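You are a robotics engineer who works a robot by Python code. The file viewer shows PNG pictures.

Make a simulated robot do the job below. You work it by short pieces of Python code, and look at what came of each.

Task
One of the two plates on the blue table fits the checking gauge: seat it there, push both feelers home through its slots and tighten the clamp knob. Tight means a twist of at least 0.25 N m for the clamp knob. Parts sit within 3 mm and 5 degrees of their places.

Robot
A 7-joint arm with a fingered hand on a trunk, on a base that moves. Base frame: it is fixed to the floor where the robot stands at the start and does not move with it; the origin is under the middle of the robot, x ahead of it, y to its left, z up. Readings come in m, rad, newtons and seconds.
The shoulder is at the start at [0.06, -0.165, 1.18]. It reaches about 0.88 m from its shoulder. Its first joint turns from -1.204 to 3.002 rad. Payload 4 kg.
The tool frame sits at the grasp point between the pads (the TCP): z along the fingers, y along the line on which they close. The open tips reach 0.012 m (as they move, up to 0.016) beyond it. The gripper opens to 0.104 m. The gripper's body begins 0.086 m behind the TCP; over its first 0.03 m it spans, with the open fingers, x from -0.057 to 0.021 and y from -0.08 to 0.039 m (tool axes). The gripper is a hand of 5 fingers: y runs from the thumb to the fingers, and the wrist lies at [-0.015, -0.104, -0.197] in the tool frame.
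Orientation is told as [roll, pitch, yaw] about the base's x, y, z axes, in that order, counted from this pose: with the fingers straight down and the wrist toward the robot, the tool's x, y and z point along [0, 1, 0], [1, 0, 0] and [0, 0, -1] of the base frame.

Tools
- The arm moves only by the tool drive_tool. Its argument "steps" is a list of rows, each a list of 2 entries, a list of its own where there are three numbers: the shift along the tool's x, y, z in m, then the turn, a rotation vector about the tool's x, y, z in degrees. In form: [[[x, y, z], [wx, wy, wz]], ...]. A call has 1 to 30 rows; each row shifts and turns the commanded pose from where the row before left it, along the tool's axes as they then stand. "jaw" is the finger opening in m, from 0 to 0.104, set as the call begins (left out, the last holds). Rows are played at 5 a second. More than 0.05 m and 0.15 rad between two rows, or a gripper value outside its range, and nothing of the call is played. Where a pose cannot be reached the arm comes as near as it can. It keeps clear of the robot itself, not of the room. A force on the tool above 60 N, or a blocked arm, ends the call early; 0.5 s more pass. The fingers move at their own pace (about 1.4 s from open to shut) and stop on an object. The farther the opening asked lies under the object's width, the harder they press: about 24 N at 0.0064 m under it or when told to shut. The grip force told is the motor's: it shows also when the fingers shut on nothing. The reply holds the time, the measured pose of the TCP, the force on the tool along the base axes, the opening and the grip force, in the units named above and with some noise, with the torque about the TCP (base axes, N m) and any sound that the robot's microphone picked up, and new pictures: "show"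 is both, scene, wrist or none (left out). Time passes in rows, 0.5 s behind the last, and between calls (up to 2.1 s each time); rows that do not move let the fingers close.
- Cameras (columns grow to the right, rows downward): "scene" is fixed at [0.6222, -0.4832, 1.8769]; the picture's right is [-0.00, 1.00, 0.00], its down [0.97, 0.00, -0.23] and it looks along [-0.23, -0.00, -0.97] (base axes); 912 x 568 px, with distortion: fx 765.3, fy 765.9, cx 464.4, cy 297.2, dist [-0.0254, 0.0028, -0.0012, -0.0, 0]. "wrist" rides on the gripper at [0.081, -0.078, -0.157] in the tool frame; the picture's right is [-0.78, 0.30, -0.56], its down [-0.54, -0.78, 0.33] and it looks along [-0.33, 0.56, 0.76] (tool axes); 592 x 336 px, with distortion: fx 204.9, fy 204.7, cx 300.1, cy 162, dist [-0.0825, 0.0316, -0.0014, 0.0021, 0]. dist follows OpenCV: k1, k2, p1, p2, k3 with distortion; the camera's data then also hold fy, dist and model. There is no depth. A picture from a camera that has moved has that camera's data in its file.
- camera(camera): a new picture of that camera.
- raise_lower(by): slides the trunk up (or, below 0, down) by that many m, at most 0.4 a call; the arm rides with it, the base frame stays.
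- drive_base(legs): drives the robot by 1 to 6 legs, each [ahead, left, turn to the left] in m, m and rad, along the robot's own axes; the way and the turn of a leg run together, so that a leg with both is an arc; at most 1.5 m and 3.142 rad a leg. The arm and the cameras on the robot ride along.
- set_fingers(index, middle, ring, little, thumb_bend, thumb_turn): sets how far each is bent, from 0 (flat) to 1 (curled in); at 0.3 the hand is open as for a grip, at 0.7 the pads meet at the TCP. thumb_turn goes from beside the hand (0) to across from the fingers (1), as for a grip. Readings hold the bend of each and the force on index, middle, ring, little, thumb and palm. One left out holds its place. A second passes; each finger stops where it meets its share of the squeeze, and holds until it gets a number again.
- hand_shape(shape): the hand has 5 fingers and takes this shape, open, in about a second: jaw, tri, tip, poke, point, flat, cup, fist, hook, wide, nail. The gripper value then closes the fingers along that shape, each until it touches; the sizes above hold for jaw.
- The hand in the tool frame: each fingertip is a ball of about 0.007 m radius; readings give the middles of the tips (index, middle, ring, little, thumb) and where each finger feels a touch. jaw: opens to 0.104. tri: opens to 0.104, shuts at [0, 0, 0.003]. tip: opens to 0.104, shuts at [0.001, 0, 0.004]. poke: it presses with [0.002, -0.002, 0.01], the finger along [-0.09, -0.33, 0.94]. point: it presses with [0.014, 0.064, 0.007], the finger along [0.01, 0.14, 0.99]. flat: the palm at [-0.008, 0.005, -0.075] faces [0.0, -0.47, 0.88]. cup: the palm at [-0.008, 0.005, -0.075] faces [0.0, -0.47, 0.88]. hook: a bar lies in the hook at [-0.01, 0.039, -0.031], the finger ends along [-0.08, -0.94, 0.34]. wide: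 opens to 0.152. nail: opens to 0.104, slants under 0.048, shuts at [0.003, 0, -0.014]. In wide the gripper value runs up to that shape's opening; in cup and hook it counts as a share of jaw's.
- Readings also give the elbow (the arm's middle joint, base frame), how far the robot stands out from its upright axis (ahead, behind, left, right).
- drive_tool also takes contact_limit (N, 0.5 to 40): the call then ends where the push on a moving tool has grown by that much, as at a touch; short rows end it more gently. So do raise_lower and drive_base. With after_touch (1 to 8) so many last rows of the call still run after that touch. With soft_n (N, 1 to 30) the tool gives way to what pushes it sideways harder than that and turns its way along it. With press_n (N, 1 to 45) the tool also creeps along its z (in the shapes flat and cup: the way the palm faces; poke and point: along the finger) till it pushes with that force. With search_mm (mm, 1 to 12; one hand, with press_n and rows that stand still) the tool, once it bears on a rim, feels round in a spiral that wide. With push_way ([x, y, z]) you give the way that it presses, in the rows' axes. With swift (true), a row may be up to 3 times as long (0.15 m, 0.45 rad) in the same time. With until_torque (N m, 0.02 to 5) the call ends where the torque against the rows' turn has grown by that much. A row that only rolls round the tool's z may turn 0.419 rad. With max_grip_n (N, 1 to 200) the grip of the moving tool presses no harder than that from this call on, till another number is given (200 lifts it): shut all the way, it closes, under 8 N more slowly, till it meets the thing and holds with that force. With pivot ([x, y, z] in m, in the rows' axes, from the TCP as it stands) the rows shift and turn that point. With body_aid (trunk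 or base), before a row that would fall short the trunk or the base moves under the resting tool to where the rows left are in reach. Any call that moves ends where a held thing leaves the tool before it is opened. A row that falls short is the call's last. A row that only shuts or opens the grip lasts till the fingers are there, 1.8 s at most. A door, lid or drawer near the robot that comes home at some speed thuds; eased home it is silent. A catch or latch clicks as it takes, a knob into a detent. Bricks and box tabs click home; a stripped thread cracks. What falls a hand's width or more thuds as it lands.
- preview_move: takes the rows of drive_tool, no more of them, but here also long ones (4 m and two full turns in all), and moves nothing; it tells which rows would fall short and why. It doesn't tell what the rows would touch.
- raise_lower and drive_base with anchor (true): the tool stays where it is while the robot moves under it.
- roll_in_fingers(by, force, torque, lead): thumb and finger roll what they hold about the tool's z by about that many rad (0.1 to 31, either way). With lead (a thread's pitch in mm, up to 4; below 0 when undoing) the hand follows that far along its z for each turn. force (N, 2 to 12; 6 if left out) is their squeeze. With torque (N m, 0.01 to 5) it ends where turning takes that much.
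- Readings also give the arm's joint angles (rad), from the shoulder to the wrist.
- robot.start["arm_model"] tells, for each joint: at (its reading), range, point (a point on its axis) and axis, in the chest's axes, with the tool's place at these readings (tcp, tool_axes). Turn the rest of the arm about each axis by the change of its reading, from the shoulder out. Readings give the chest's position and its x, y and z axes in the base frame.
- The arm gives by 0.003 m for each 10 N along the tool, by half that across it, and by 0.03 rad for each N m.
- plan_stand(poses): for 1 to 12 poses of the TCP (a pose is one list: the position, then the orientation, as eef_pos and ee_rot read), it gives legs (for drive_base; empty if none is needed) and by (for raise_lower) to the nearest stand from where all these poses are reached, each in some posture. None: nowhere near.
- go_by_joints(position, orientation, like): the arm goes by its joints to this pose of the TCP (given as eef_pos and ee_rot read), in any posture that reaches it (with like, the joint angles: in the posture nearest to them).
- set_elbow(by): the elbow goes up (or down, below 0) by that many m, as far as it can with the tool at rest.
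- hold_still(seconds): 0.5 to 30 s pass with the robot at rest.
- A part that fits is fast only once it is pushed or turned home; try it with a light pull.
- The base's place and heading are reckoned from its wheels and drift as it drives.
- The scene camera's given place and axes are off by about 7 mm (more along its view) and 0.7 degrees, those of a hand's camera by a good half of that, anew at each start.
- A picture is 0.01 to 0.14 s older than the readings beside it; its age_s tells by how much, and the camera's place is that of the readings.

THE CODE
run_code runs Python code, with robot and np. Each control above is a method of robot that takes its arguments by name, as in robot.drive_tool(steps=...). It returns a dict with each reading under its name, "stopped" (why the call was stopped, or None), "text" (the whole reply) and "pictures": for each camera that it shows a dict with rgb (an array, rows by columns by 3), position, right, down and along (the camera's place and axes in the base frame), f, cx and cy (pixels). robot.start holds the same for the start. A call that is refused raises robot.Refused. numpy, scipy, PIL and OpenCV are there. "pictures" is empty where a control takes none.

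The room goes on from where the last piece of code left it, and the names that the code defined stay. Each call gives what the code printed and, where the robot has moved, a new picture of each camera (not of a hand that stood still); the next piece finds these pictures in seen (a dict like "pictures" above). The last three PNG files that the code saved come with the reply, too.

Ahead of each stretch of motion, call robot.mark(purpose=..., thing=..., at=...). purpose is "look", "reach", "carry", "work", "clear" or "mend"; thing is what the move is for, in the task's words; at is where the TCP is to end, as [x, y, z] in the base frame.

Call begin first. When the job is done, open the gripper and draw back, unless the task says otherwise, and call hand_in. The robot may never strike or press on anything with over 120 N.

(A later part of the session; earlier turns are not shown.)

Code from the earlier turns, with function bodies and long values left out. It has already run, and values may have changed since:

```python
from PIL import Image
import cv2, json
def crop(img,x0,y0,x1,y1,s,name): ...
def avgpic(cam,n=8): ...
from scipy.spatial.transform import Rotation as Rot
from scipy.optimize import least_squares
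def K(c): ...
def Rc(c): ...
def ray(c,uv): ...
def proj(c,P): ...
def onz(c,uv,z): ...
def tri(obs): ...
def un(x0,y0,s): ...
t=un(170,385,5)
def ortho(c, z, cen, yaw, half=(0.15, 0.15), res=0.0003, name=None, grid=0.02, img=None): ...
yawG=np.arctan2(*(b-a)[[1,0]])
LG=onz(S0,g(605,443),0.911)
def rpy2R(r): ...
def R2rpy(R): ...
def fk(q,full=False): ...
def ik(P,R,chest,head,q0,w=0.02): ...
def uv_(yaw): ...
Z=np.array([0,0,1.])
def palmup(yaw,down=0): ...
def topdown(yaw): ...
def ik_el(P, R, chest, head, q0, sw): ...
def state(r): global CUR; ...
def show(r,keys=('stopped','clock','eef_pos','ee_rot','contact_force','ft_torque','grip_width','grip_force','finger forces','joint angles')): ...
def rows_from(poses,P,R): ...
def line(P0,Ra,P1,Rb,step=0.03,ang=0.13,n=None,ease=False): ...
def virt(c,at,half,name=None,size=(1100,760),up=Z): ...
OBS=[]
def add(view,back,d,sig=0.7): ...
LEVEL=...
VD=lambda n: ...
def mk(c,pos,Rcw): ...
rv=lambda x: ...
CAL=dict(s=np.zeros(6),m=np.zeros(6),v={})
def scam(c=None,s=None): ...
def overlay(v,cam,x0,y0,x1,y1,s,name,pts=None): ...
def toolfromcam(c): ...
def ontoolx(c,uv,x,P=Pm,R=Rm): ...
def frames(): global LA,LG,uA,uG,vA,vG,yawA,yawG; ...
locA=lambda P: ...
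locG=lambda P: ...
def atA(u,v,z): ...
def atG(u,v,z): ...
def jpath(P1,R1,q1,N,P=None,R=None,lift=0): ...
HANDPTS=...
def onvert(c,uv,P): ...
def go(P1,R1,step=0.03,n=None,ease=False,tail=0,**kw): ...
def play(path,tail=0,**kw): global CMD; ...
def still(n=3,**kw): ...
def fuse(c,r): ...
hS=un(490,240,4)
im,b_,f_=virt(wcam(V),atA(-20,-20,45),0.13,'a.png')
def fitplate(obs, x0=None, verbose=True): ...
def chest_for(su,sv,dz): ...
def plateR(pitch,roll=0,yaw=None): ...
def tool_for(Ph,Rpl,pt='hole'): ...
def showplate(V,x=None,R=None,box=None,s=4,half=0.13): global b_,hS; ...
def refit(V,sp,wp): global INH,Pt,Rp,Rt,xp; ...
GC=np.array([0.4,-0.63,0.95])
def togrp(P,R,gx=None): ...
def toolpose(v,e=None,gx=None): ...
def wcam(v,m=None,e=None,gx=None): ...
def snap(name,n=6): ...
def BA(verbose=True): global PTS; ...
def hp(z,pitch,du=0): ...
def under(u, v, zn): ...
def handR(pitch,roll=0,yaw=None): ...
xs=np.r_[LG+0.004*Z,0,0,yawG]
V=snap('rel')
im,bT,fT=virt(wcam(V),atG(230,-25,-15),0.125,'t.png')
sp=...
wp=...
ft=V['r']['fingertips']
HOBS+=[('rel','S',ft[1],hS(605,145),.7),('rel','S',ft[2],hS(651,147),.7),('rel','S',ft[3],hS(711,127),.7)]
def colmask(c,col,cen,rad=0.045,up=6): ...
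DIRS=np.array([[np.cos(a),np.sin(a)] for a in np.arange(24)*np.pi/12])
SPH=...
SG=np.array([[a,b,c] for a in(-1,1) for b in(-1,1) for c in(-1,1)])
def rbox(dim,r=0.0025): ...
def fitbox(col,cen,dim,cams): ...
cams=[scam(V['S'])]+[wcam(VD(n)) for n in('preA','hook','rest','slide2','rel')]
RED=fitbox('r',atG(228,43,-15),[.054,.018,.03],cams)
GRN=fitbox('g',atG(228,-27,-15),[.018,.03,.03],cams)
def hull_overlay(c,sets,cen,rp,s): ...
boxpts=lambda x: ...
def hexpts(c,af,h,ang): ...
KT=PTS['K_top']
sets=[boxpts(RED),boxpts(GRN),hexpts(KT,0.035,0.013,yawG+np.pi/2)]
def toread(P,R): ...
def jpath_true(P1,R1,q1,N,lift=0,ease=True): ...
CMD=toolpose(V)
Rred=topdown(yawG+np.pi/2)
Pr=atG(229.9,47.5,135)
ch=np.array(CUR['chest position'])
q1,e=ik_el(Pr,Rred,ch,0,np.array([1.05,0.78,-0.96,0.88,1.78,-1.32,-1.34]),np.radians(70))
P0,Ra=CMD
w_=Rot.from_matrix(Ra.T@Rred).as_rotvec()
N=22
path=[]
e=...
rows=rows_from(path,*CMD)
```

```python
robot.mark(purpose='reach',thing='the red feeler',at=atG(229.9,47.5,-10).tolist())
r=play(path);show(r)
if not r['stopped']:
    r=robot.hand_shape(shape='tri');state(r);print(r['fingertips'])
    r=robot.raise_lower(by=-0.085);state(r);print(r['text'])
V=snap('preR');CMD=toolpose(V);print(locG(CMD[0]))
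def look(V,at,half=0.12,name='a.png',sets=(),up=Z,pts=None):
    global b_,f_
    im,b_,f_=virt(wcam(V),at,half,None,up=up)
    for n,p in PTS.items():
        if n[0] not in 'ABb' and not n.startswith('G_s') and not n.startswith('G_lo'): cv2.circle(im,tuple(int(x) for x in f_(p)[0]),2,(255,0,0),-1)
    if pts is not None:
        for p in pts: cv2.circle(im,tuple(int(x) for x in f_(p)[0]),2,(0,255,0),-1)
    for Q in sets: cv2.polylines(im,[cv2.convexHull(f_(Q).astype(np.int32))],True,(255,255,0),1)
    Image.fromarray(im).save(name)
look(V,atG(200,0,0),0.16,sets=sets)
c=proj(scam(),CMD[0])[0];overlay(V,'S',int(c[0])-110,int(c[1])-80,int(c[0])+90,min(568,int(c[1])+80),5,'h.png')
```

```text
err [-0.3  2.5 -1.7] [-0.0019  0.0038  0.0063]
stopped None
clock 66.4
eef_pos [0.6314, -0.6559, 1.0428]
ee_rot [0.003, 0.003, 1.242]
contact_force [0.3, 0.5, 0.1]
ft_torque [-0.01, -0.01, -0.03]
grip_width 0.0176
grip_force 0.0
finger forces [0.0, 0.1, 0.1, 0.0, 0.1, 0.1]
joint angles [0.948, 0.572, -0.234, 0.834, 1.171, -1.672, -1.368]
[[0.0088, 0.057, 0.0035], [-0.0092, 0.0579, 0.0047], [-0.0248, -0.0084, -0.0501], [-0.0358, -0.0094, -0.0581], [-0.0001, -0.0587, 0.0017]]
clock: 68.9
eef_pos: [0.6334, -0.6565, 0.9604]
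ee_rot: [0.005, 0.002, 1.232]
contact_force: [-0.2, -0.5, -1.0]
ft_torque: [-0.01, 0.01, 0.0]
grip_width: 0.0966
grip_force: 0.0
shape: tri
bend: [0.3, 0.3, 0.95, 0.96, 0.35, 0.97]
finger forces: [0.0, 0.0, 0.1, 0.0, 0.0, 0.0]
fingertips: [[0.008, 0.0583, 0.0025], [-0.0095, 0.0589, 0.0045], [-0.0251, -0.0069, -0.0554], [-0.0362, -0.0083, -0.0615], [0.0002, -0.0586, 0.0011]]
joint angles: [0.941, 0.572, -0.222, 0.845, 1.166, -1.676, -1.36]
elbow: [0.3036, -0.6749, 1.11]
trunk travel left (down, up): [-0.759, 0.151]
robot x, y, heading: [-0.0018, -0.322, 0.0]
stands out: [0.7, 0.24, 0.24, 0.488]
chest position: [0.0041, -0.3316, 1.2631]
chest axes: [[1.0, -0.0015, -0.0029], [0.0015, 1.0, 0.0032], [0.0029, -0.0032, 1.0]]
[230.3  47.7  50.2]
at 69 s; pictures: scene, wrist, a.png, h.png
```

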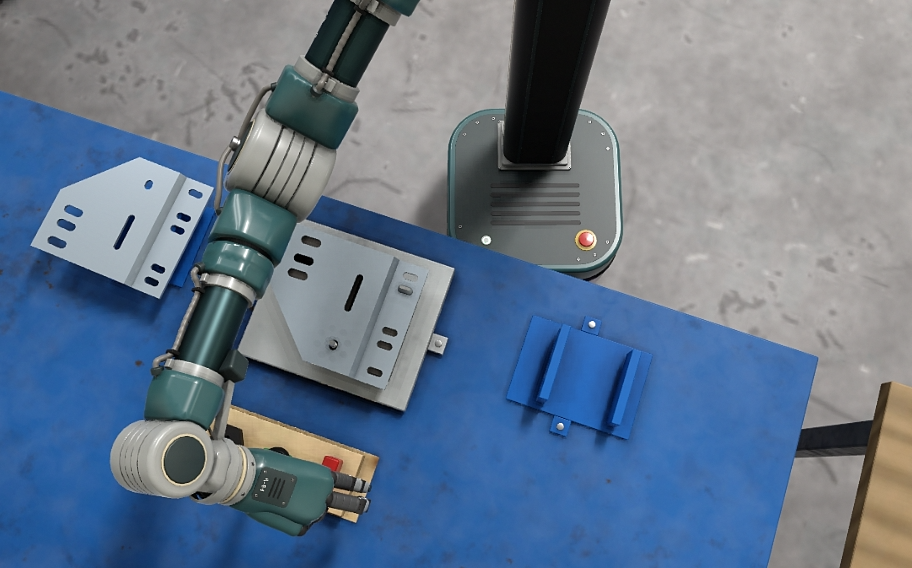

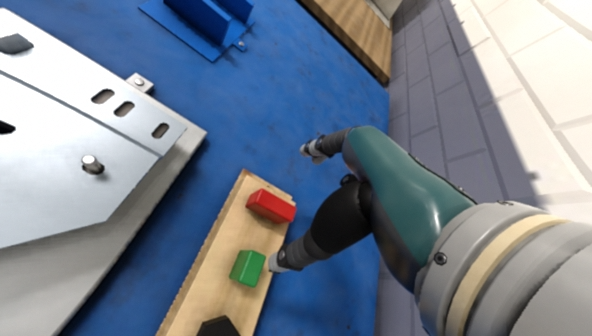

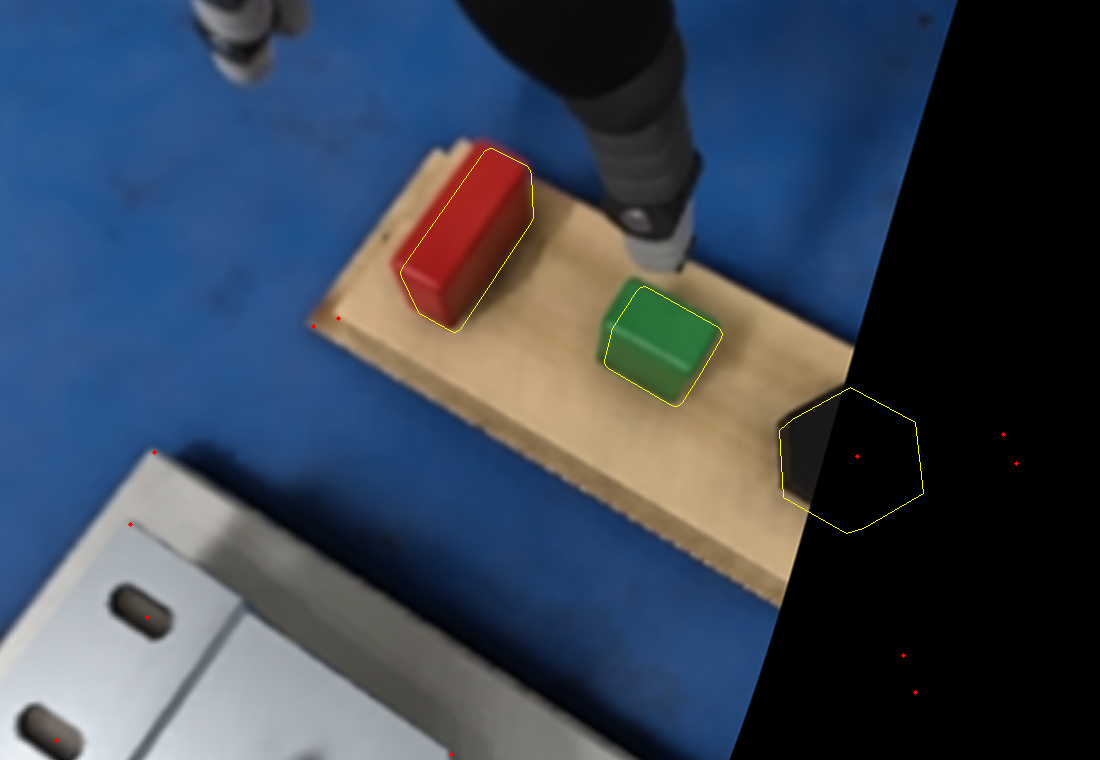

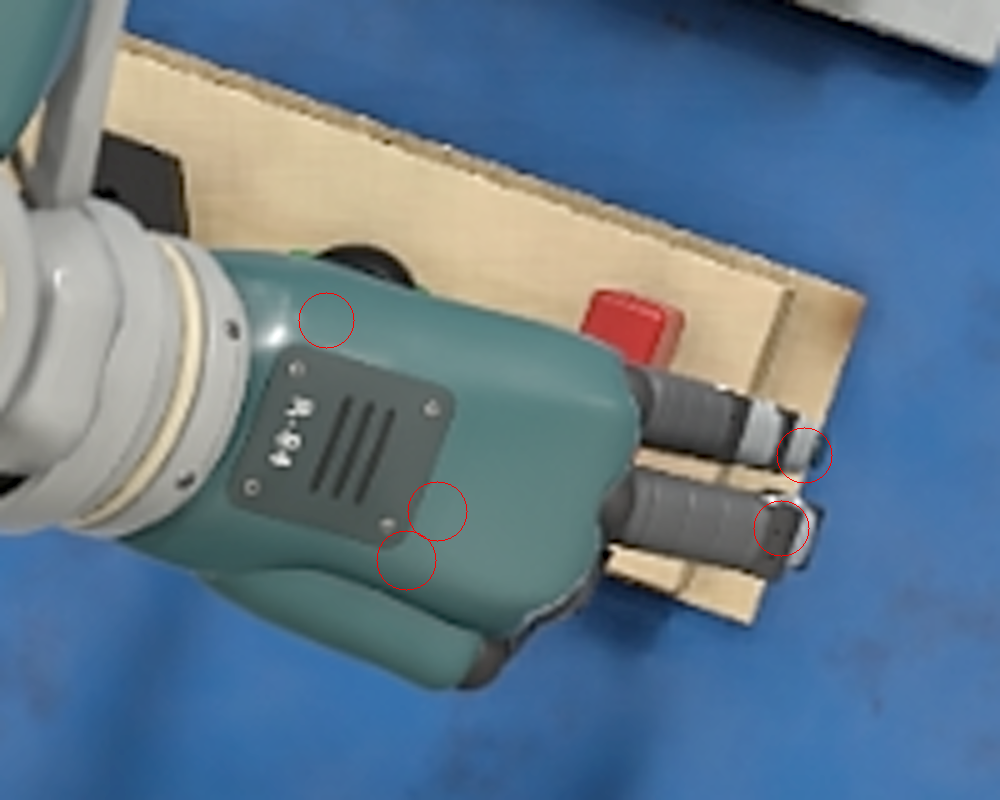

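```python
add('preR',b_,dict(T_bnl=(307,323),T_nl=(333,314),G_fl=(149,449),P_br=(127,521),P_f5=(141,611),P_f4=(50,733)),0.6)
look(V,atG(40,30,0),0.13)
```

```text
at 69 s; pictures: a.png
```

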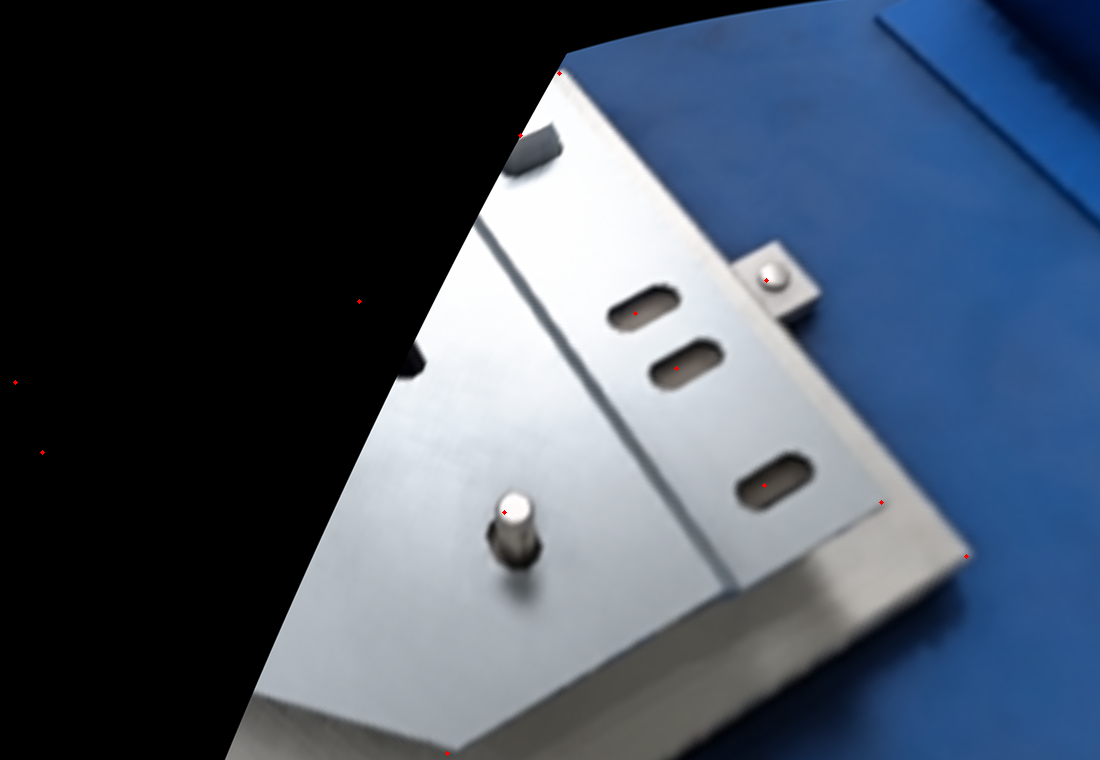

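```python
add('preR',b_,dict(stud_top=(515,508),P_f3=(644,308),G_boltL=(773,276),G_nl=(562,67),P_bl=(455,750)),0.6)
BA();CMD=toolpose(V);print(locG(CMD[0]),Rot.from_matrix(CMD[1]@Rred.T).as_rotvec())
cams=[scam(VD('rel')['S'])]+[wcam(VD(n)) for n in('preA','rest','rel','preR','preR')]
RED=fitbox('r',atG(228,43,-15),[.054,.018,.03],cams);GRN=fitbox('g',atG(228,-27,-15),[.018,.03,.03],cams)
KT=PTS['K_top'];sets=[boxpts(RED),boxpts(GRN),hexpts(KT,0.034,0.012,yawG+np.pi/2)]
look(V,atG(225,10,-10),0.08,sets=sets)
print(locG(PTS['stud_top']),locG(PTS['P_long']),locG(PTS['P_s2']),locG(PTS['G_slot']))
```

```text
cost 66.89946344697675 351
s [-0.0017  0.0044 -0.     -0.0076 -0.0111 -0.009 ]
m [ 0.0047 -0.0041 -0.0061 -0.0073 -0.0076  0.0092] [0.0005 0.0006 0.0006 0.0017 0.0018 0.0018]
g [-0.0008 -0.0037 -0.0001  0.0002 -0.0001  0.0008] [0.0008 0.0009 0.0004 0.001  0.001  0.0023]
preR [-0.0002 -0.0004 -0.0002 -0.0006 -0.0004  0.0004]
[('b2_nl', 'mid', [0.0, -1.1]), ('B1_nl', 'over', [0.3, 1.1]), ('T_nr', 'over', [-1.1, 0.6]), ('T_nl', 'rest', [-0.3, 1.1]), ('handS', 'mid', [1.3, -0.3]), ('handS', 'start', [-1.2, -0.4])]
LG [ 0.3997 -0.6284  0.9098] -19.017232152563246
[230.2  46.1  49.9] [-0.0008  0.0056 -0.0028]
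r [230.6  48.2 -12.6] dim [51.4914 18.2788 33.1347] yaw -0.08214953977401199 [-0.0615 -0.1337] rms 0.8037511319363998
g [230.8 -22.  -12.2] dim [18.9527 29.5897 32.4944] yaw -0.8299399461114905 [-0.0857 -0.0858] rms 1.2530543323079604
[72.6  0.5 22.2] [0.  0.2 4.7] [-20.4 -77.9   4.8] [-20.3 -77.8   0.1]
at 69 s; pictures: a.png
```

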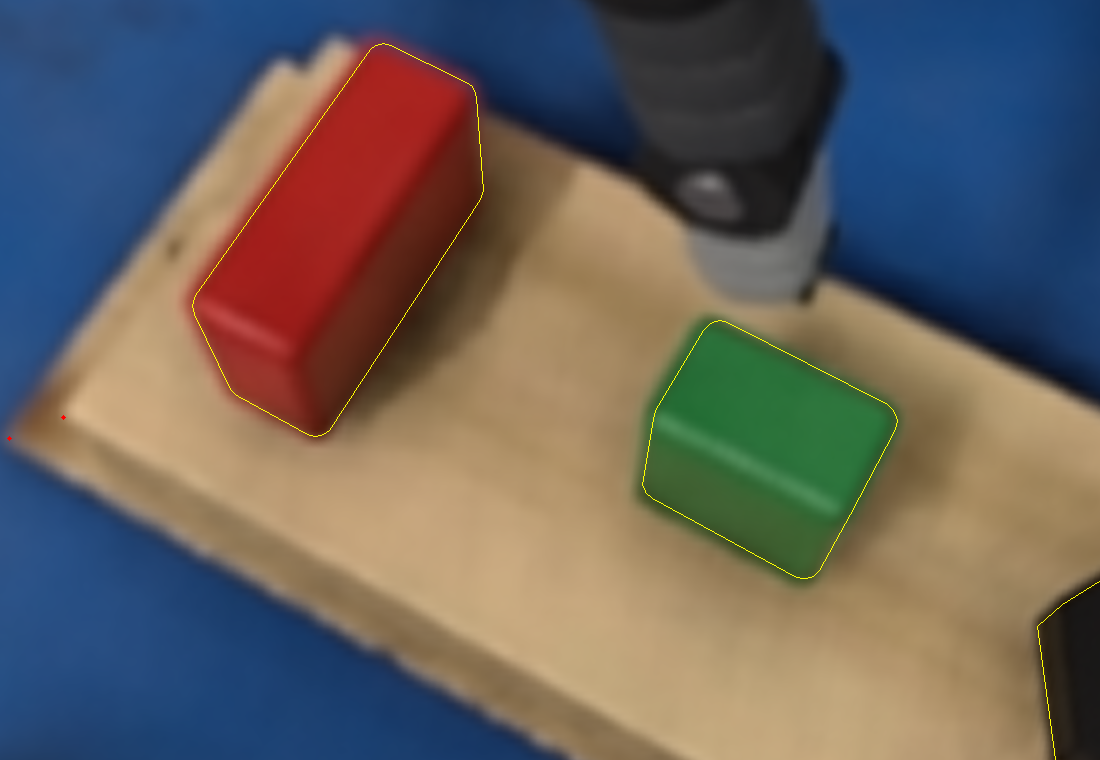

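```python
Rred=topdown(yawG+np.pi/2);Pg=atG(230.6,48.3,-5)
robot.mark(purpose='reach',thing='the red feeler',at=Pg.tolist())
r=go(Pg,Rred,n=9,ease=True,jaw=0.038,contact_limit=4);show(r);print(r.get('touch'),r['fingertips'])
V=snap('atR');print(locG(toolpose(V)[0]))
look(V,atG(230,48,-10),0.07,sets=sets)
```

```text
err [ 1.2  3.3 -0.9] [0.0013 0.0006 0.0011]
stopped None
clock 72.1
eef_pos [0.6347, -0.6546, 0.9039]
ee_rot [0.001, -0.001, 1.24]
contact_force [0.3, 0.7, 0.9]
ft_torque [-0.02, 0.0, -0.02]
grip_width 0.0378
grip_force 0.1
finger forces [0.0, 0.1, 0.0, 0.1, 0.0, 0.1]
joint angles [0.911, 0.538, -0.229, 0.726, 1.15, -1.58, -1.473]
None [[0.0085, 0.0259, 0.0034], [-0.009, 0.0258, 0.0043], [-0.0257, -0.007, -0.0563], [-0.0362, -0.0083, -0.0615], [0.0003, -0.0265, 0.0031]]
[231.2  48.5  -4.9]
at 72 s; pictures: scene, wrist, a.png
```

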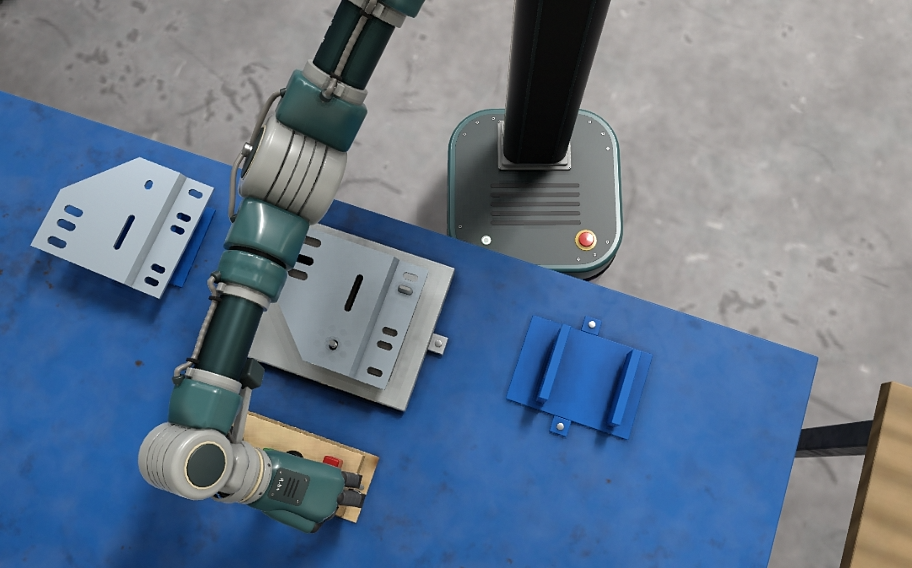

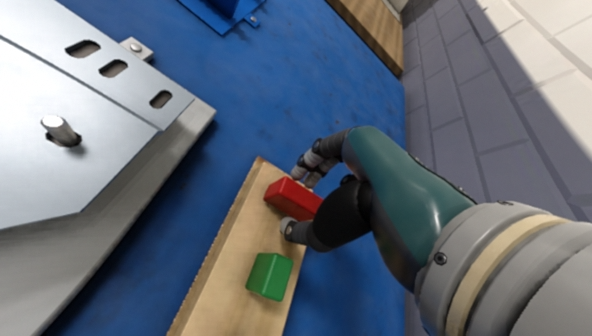

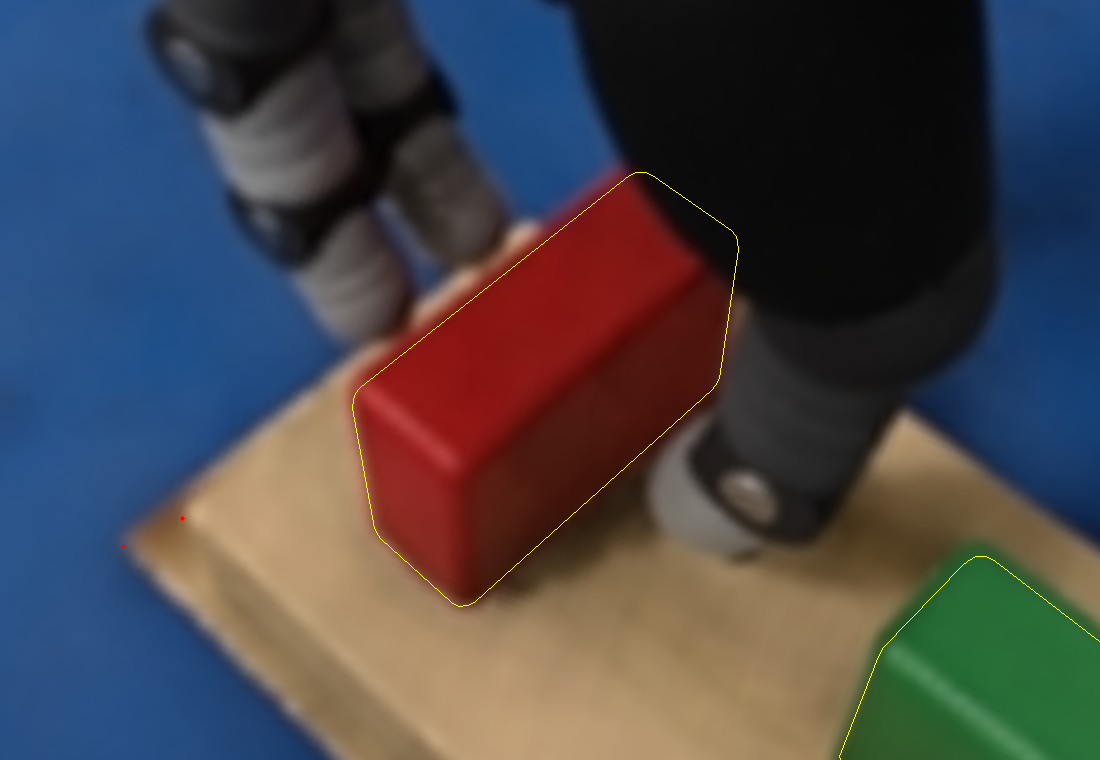

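```python
r=still(3,jaw=0.0);print(r['text'])
Vg=snap('gripR',3)
robot.mark(purpose='carry',thing='the red feeler',at=atG(0,0,30).tolist())
r=go(CMD[0]+0.04*Z,CMD[1],n=7,ease=True,contact_limit=12);show(r);print(r.get('touch'),r['fingertips'])
V=snap('upR');print(locG(toolpose(V)[0]))
look(V,atG(230,48,15),0.07,sets=[boxpts(RED)+0.04*Z])
```

```text
clock: 74.2
eef_pos: [0.6344, -0.6547, 0.9036]
ee_rot: [0.001, -0.001, 1.24]
contact_force: [0.0, 1.1, -0.2]
mean force: [0.07, 0.19, -0.04]
ft_torque: [0.05, -0.01, 0.01]
grip_width: 0.0144
grip_force: 24.3
shape: tri
bend: [0.64, 0.65, 1.0, 1.0, 0.63, 1.0]
finger forces: [12.2, 10.4, 0.0, 0.0, 22.0, 0.0]
fingertips: [[0.0097, 0.0137, 0.0037], [-0.01, 0.0142, 0.0045], [-0.025, -0.0079, -0.0632], [-0.0353, -0.0066, -0.0683], [-0.0003, -0.015, 0.0021]]
touch: [[0.0088, 0.0099, 0.004], [-0.0102, 0.0103, 0.0041], -, -, [-0.0005, -0.0105, 0.002]]
joint angles: [0.909, 0.538, -0.229, 0.728, 1.152, -1.581, -1.473]
elbow: [0.3035, -0.6634, 1.0966]
joints allow a turn about the tool's z of: [3.491, -0.175]
trunk travel left (down, up): [-0.759, 0.151]
robot x, y, heading: [-0.0018, -0.322, 0.0]
stands out: [0.701, 0.24, 0.24, 0.489]
chest position: [0.0044, -0.3316, 1.263]
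chest axes: [[1.0, -0.0015, -0.0032], [0.0015, 1.0, 0.0032], [0.0032, -0.0032, 1.0]]
err [ 1.2  4.2 -0.5] [-0.0013 -0.0006  0.0011]
stopped None
clock 76.6
eef_pos [0.6347, -0.6537, 0.9443]
ee_rot [-0.001, 0.001, 1.24]
contact_force [-0.3, 0.5, -1.0]
ft_torque [-0.02, 0.02, -0.03]
grip_width 0.0139
grip_force 24.2
finger forces [11.8, 10.6, 0.0, 0.0, 22.4, 0.0]
joint angles [0.93, 0.56, -0.22, 0.819, 1.157, -1.649, -1.395]
[[0.0087, 0.0099, 0.0038], [-0.0102, 0.0102, 0.0027], None, None, [-0.0007, -0.0097, 0.0018]] [[0.0097, 0.0137, 0.0037], [-0.01, 0.0142, 0.0045], [-0.0254, -0.005, -0.0646], [-0.0372, -0.0059, -0.071], [-0.0003, -0.015, 0.0021]]
[230.7  48.5  35. ]
at 77 s; pictures: scene, wrist, a.png
```

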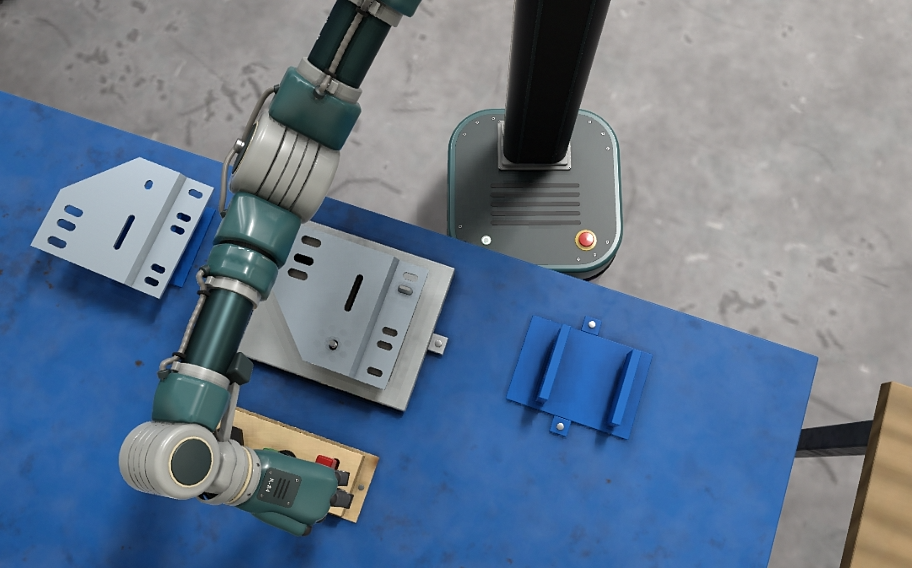

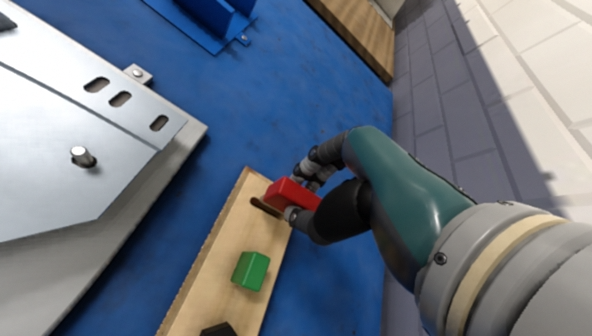

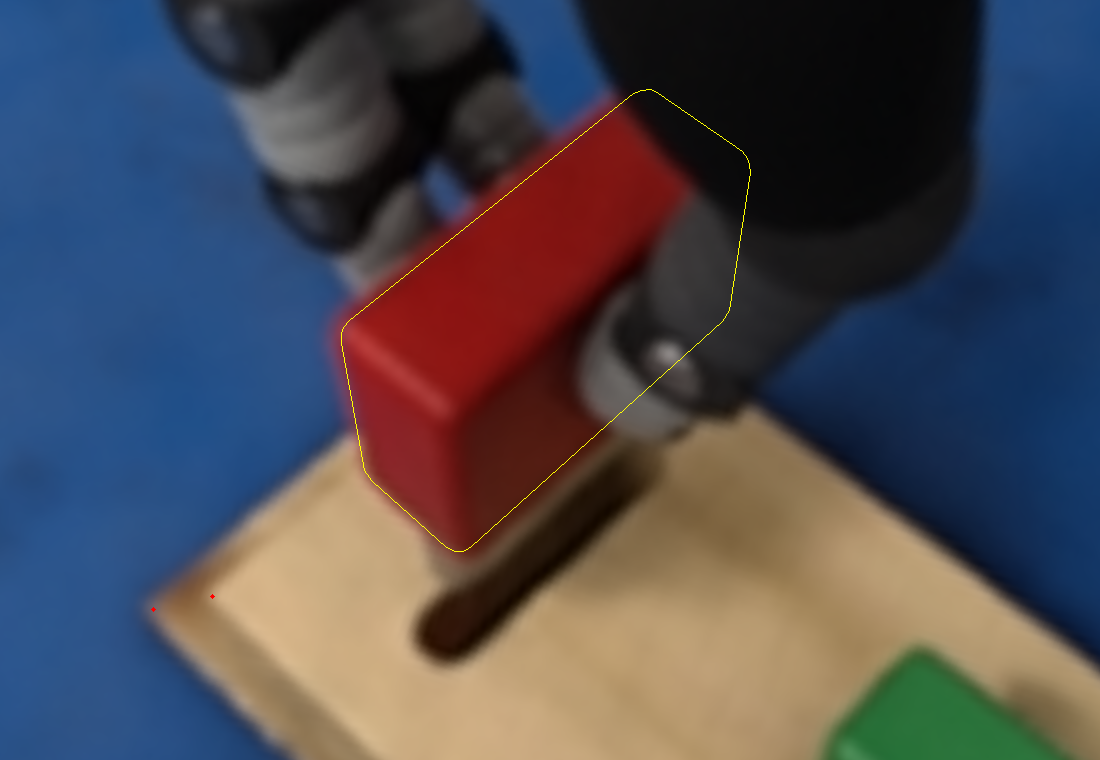

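```python
def wc(v,box=(250,160,335,235),s=7): 
    a=v['W']['f32'][box[1]:box[3],box[0]:box[2]];return np.clip((np.clip(cv2.resize(a,None,fx=s,fy=s,interpolation=cv2.INTER_CUBIC),0,255)/255)**0.7*255,0,255).astype(np.uint8)
A_,B_=wc(Vg),wc(V)
def redness(v):
    a=v['W']['f32']+4;return (a[...,0]-np.maximum(a[...,1],a[...,2]))/a.sum(2)
def cont(img,v,col,box=(250,160,335,235),s=7,fn=redness,th=0.3):
    m=cv2.resize(fn(v)[box[1]:box[3],box[0]:box[2]].astype(np.float32),None,fx=s,fy=s,interpolation=cv2.INTER_CUBIC)>th
    cs_,_=cv2.findContours(m.astype(np.uint8),cv2.RETR_EXTERNAL,cv2.CHAIN_APPROX_NONE);cv2.drawContours(img,cs_,-1,col,1)
for im in(A_,B_): cont(im,Vg,(255,255,0))
Image.fromarray(np.hstack([A_,B_])).save('w.png')
ortho(wcam(V),LG[2]-0.0315,atG(230,48,0),yawG,(0.05,0.05),res=0.000125,name='o.png',grid=0.01);
```

```text
at 77 s; pictures: w.png, o.png
```

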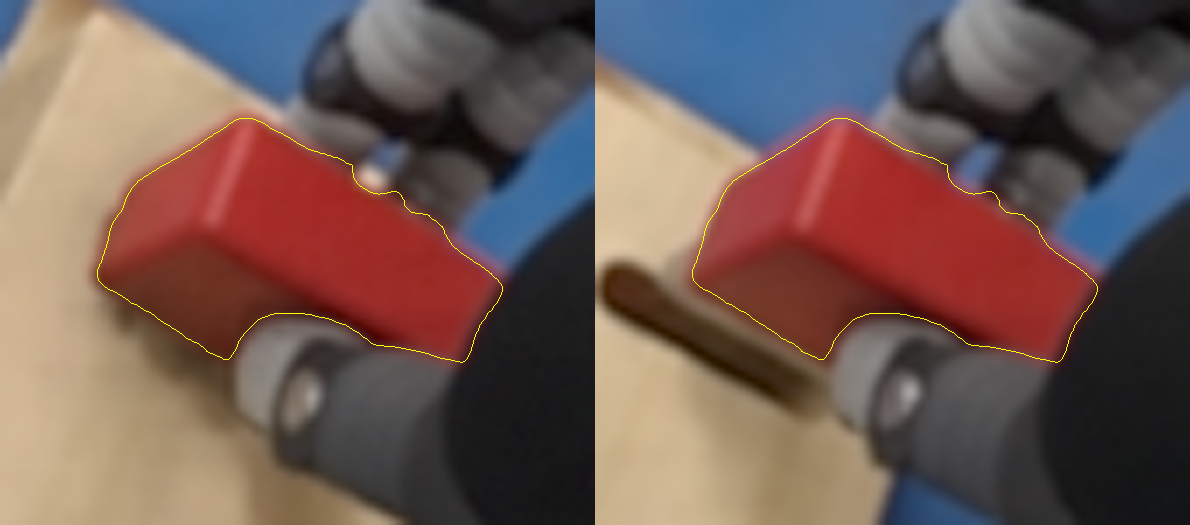

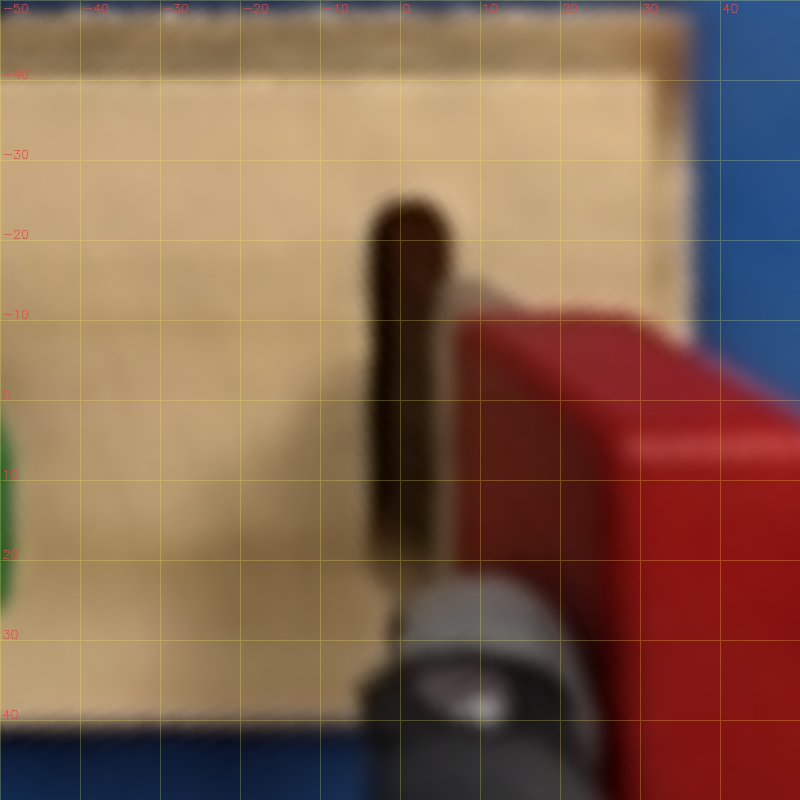

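```python
def bez(pts,n,ease=True):
    pts=np.array(pts,float);out=[]
    for k in range(1,n+1):
        s=k/n
        if ease: s=0.25*s+0.75*s*s*(3-2*s)
        q=pts.copy()
        while len(q)>1: q=q[:-1]*(1-s)+q[1:]*s
        out.append((q[0],s))
    return out
l=locG(CMD[0]);print(l)
path=[(atG(*p),Rred) for p,s in bez([l,(l[0]-10,l[1],95),(40,35,95),(0.4,0,61)],14)]
for p,_ in path: print(locG(p),end=' ')
robot.mark(purpose='carry',thing='the red feeler',at=path[-1][0].tolist())
r=play(path);show(r)
V=snap('hovR');print(locG(toolpose(V)[0]))
look(V,atG(-5,0,10),0.085)
c=proj(scam(),atG(0,0,20))[0];sx,sy=int(c[0])-50,int(c[1])-55;hS=un(sx,sy,8)
overlay(V,'S',sx,sy,sx+110,sy+110,8,'h.png')
```

```text
[230.6  48.3  35. ]
[229.3  48.3  40. ] [225.4  48.1  47.8] [216.9  47.5  57. ] [202.5  46.3  66.2] [181.9  44.3  74.1] [156.   41.3  80. ] [126.6  37.3  83.3] [96.4 32.3 83.8] [68.  26.4 82. ] [43.7 20.  78.2] [24.9 13.6 73.4] [12.   7.7 68.3] [ 4.2  3.  63.9] [ 0.4 -0.  61. ] err [ 0.   3.5 -2. ] [ 0.0006 -0.0013  0.0011]
stopped None
clock 79.9
eef_pos [0.4001, -0.625, 0.9688]
ee_rot [-0.001, -0.001, 1.24]
contact_force [-0.3, 0.2, -1.6]
ft_torque [-0.01, -0.02, 0.01]
grip_width 0.0138
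grip_force 23.4
finger forces [12.4, 11.1, 0.0, 0.0, 23.6, 0.0]
joint angles [0.035, 0.819, 0.248, 1.943, 1.47, -1.691, -0.949]
[-0.4  0.1 59.6]
at 80 s; pictures: scene, wrist, a.png, h.png
```

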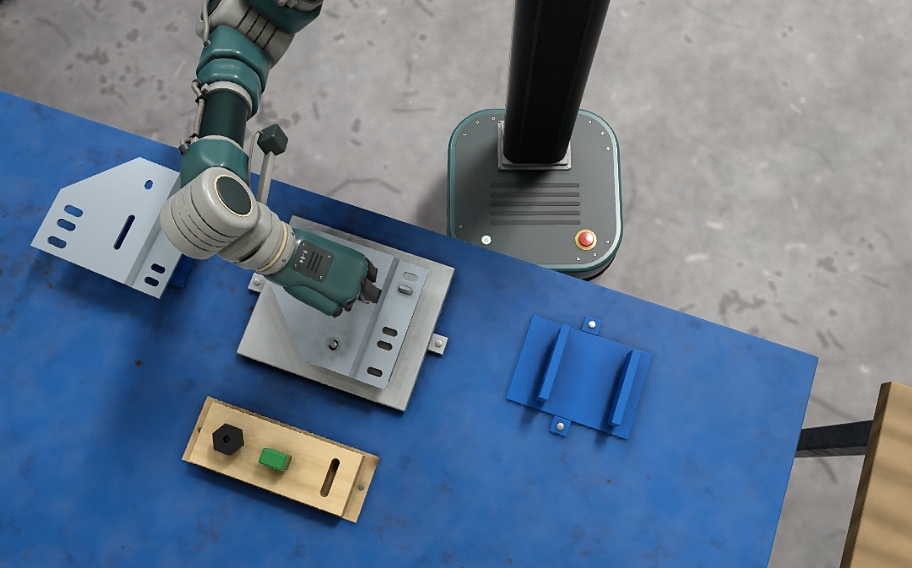

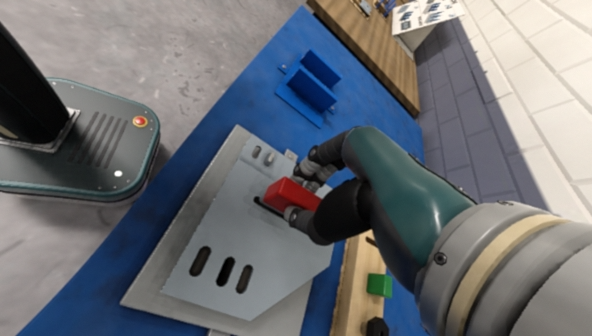

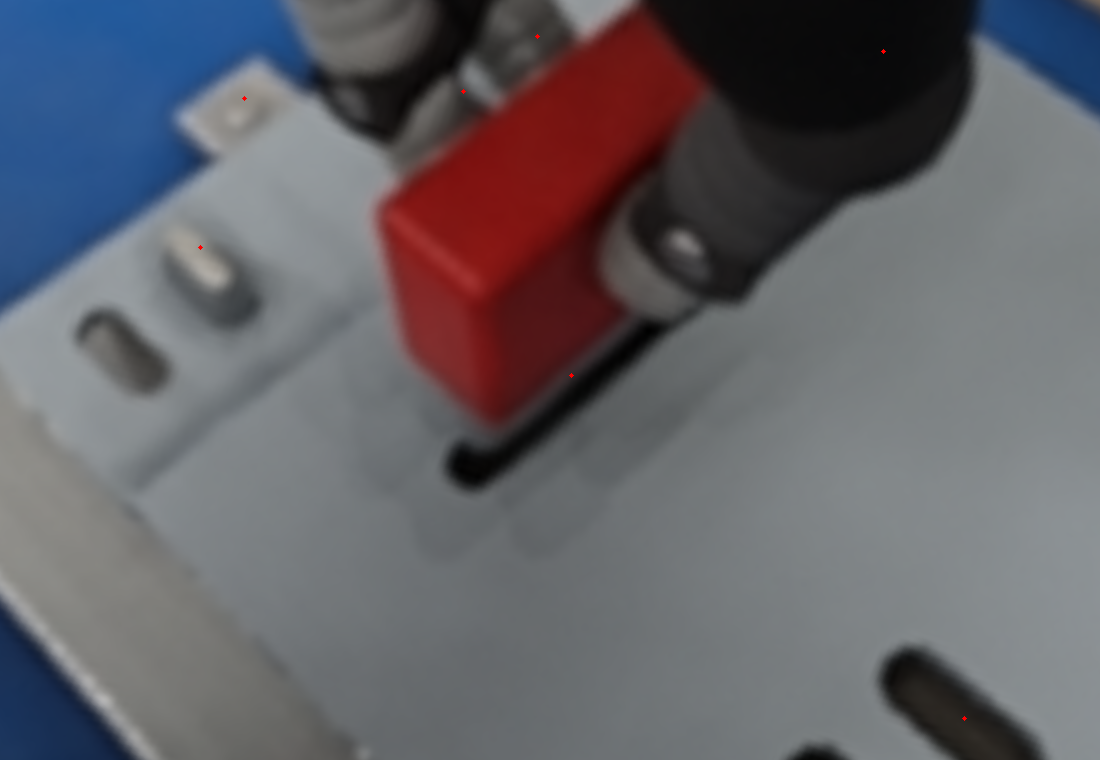

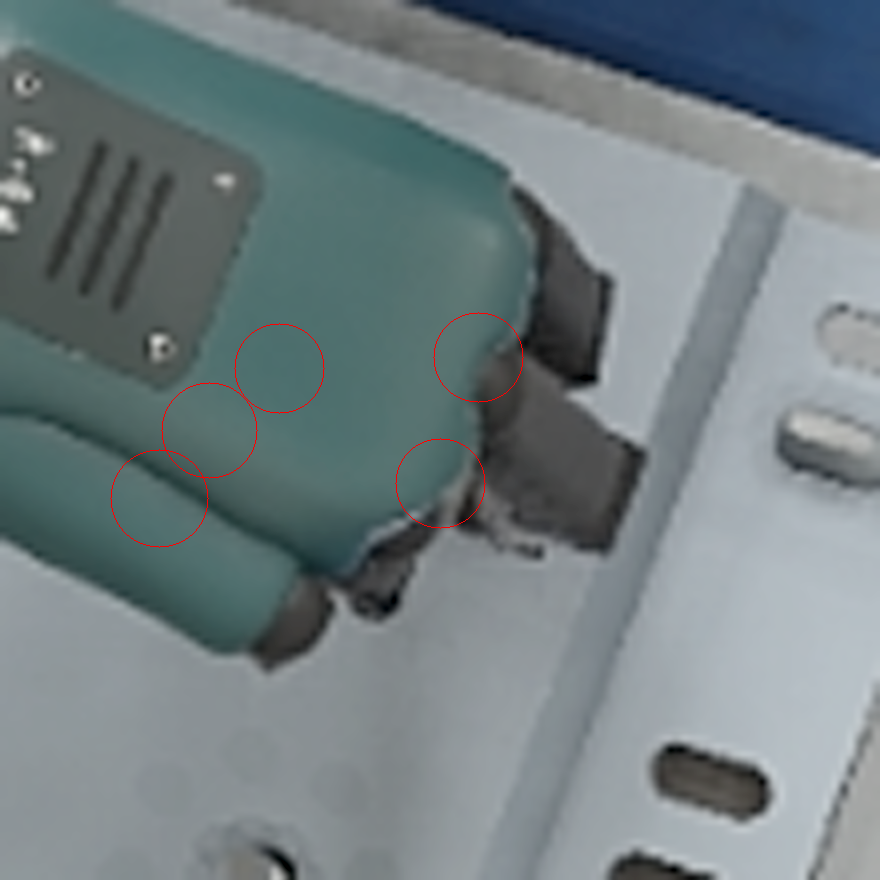

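```python
add('hovR',b_,dict(pin_top=(200,258),G_boltL=(240,108),P_f1=(122,352)),0.6)
OBS.append(('P_f1','S',un(int(proj(scam(),xs[:3]+plateR(0)@np.array([0.02,-0.015,0]))[0][0])-110,int(proj(scam(),xs[:3]+plateR(0)@np.array([0.02,-0.015,0]))[0][1])-110,4)(*sp['f1']),0.5))
print(OBS[-1],[o for o in OBS if o[0]=='P_f3' and o[1]=='S'],proj(scam(),atG(-45.5,60.5,-5)))
LEVEL['Pf']=['P_f1','P_f3','P_f4','P_f5','P_br']
look(V,atG(-20,-25,0),0.15);bH=b_
Vu=VD('upR');look(Vu,atG(150,30,-10),0.17,name='b.png');bU=b_
```

```text
('P_f1', 'S', array([410.125, 275.375]), 0.5) [('P_f3', 'S', array([389.625, 331.375]), 0.5)] [[409.9928 276.2761]]
at 80 s; pictures: a.png, b.png
```

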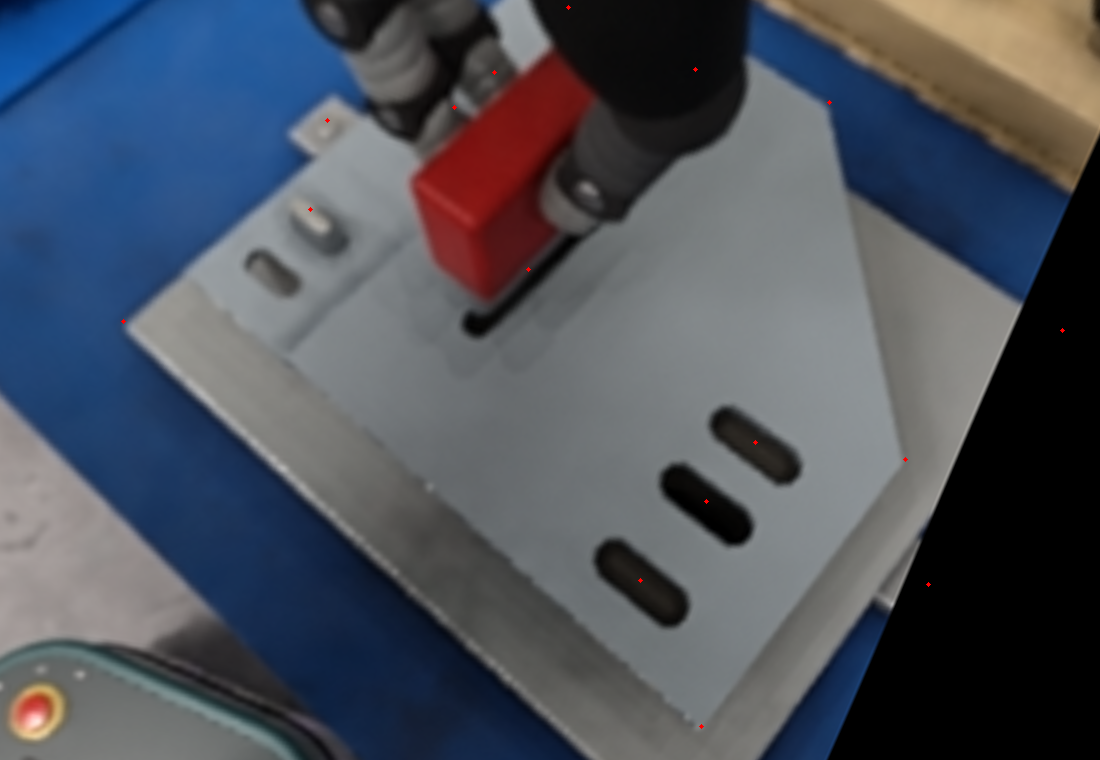

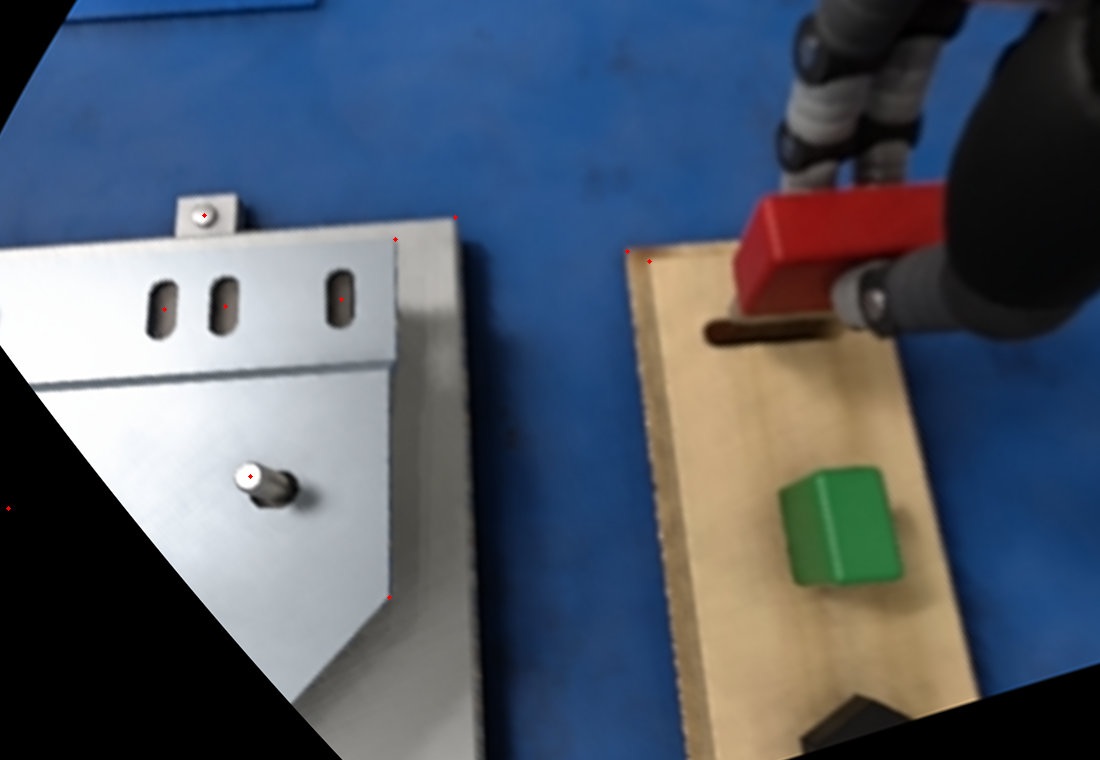

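```python
add('hovR',bH,dict(P_s1=(642,583),P_s2=(707,504),P_s3=(756,445),P_l=(904,462),P_bl=(828,106),G_nl=(123,328),P_tl=(700,728)),0.6)
add('upR',bU,dict(G_boltL=(203,215),P_f3=(163,309),P_f4=(224,306),P_f5=(341,298),G_fl=(456,217),P_br=(396,239),P_bl=(388,599),stud_top=(248,476),T_bnl=(625,249),T_nl=(648,258)),0.6)
BA()
Pu,Ru=toolpose(Vu);Ph,Rh=toolpose(V);print('up',locG(Pu),Rot.from_matrix(Ru@Rred.T).as_rotvec(),'hover',locG(Ph),Rot.from_matrix(Rh@Rred.T).as_rotvec())
print(locG(PTS['P_long']),locG(PTS['T_nl']))
o1=ortho(wcam(Vu),PTS['T_nl'][2],atG(230,48,0),yawG,(0.035,0.035),res=0.000125,grid=0.005)
o2=ortho(wcam(V),PTS['P_long'][2],atG(0,0,0),yawG,(0.035,0.035),res=0.000125,grid=0.005)
o3=ortho(scam(V['S']),PTS['T_nl'][2],atG(230,48,0),yawG,(0.035,0.035),res=0.000125,grid=0.005)
Image.fromarray(np.hstack([o1,o2,o3])).save('o.png')
A_,B_=wc(Vg),wc(V)
for im in(A_,B_): cont(im,Vg,(255,255,0))
Image.fromarray(np.hstack([A_,B_])).save('w.png')
```

```text
cost 73.60328240012478 395
s [-0.0021  0.0043  0.0006 -0.0074 -0.0116 -0.0085]
m [ 0.0049 -0.004  -0.0063 -0.0069 -0.0086  0.009 ] [0.0005 0.0005 0.0005 0.0016 0.0016 0.0016]
g [-0.0004 -0.0039  0.0001  0.0002 -0.      0.0002] [0.0008 0.0008 0.0004 0.001  0.001  0.0023]
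hovR [ 0.0003  0.0001  0.0003  0.0003 -0.0004 -0.0005]
[('b2_nl', 'mid', [0.0, -1.1]), ('B1_nl', 'over', [0.3, 1.1]), ('T_nr', 'over', [-1.1, 0.6]), ('T_nl', 'rest', [-0.2, 1.1]), ('handS', 'mid', [1.3, -0.3]), ('handS', 'start', [-1.1, -0.3])]
LG [ 0.3999 -0.6285  0.9098] -18.978601219315827
up [231.1  48.1  34.8] [-0.001  -0.0006  0.0028] hover [ 0.   0.3 60.1] [ 0.0012 -0.0026  0.0016]
[0.  0.2 4.8] [189.8  78.5 -31.5]
at 80 s; pictures: o.png, w.png
```

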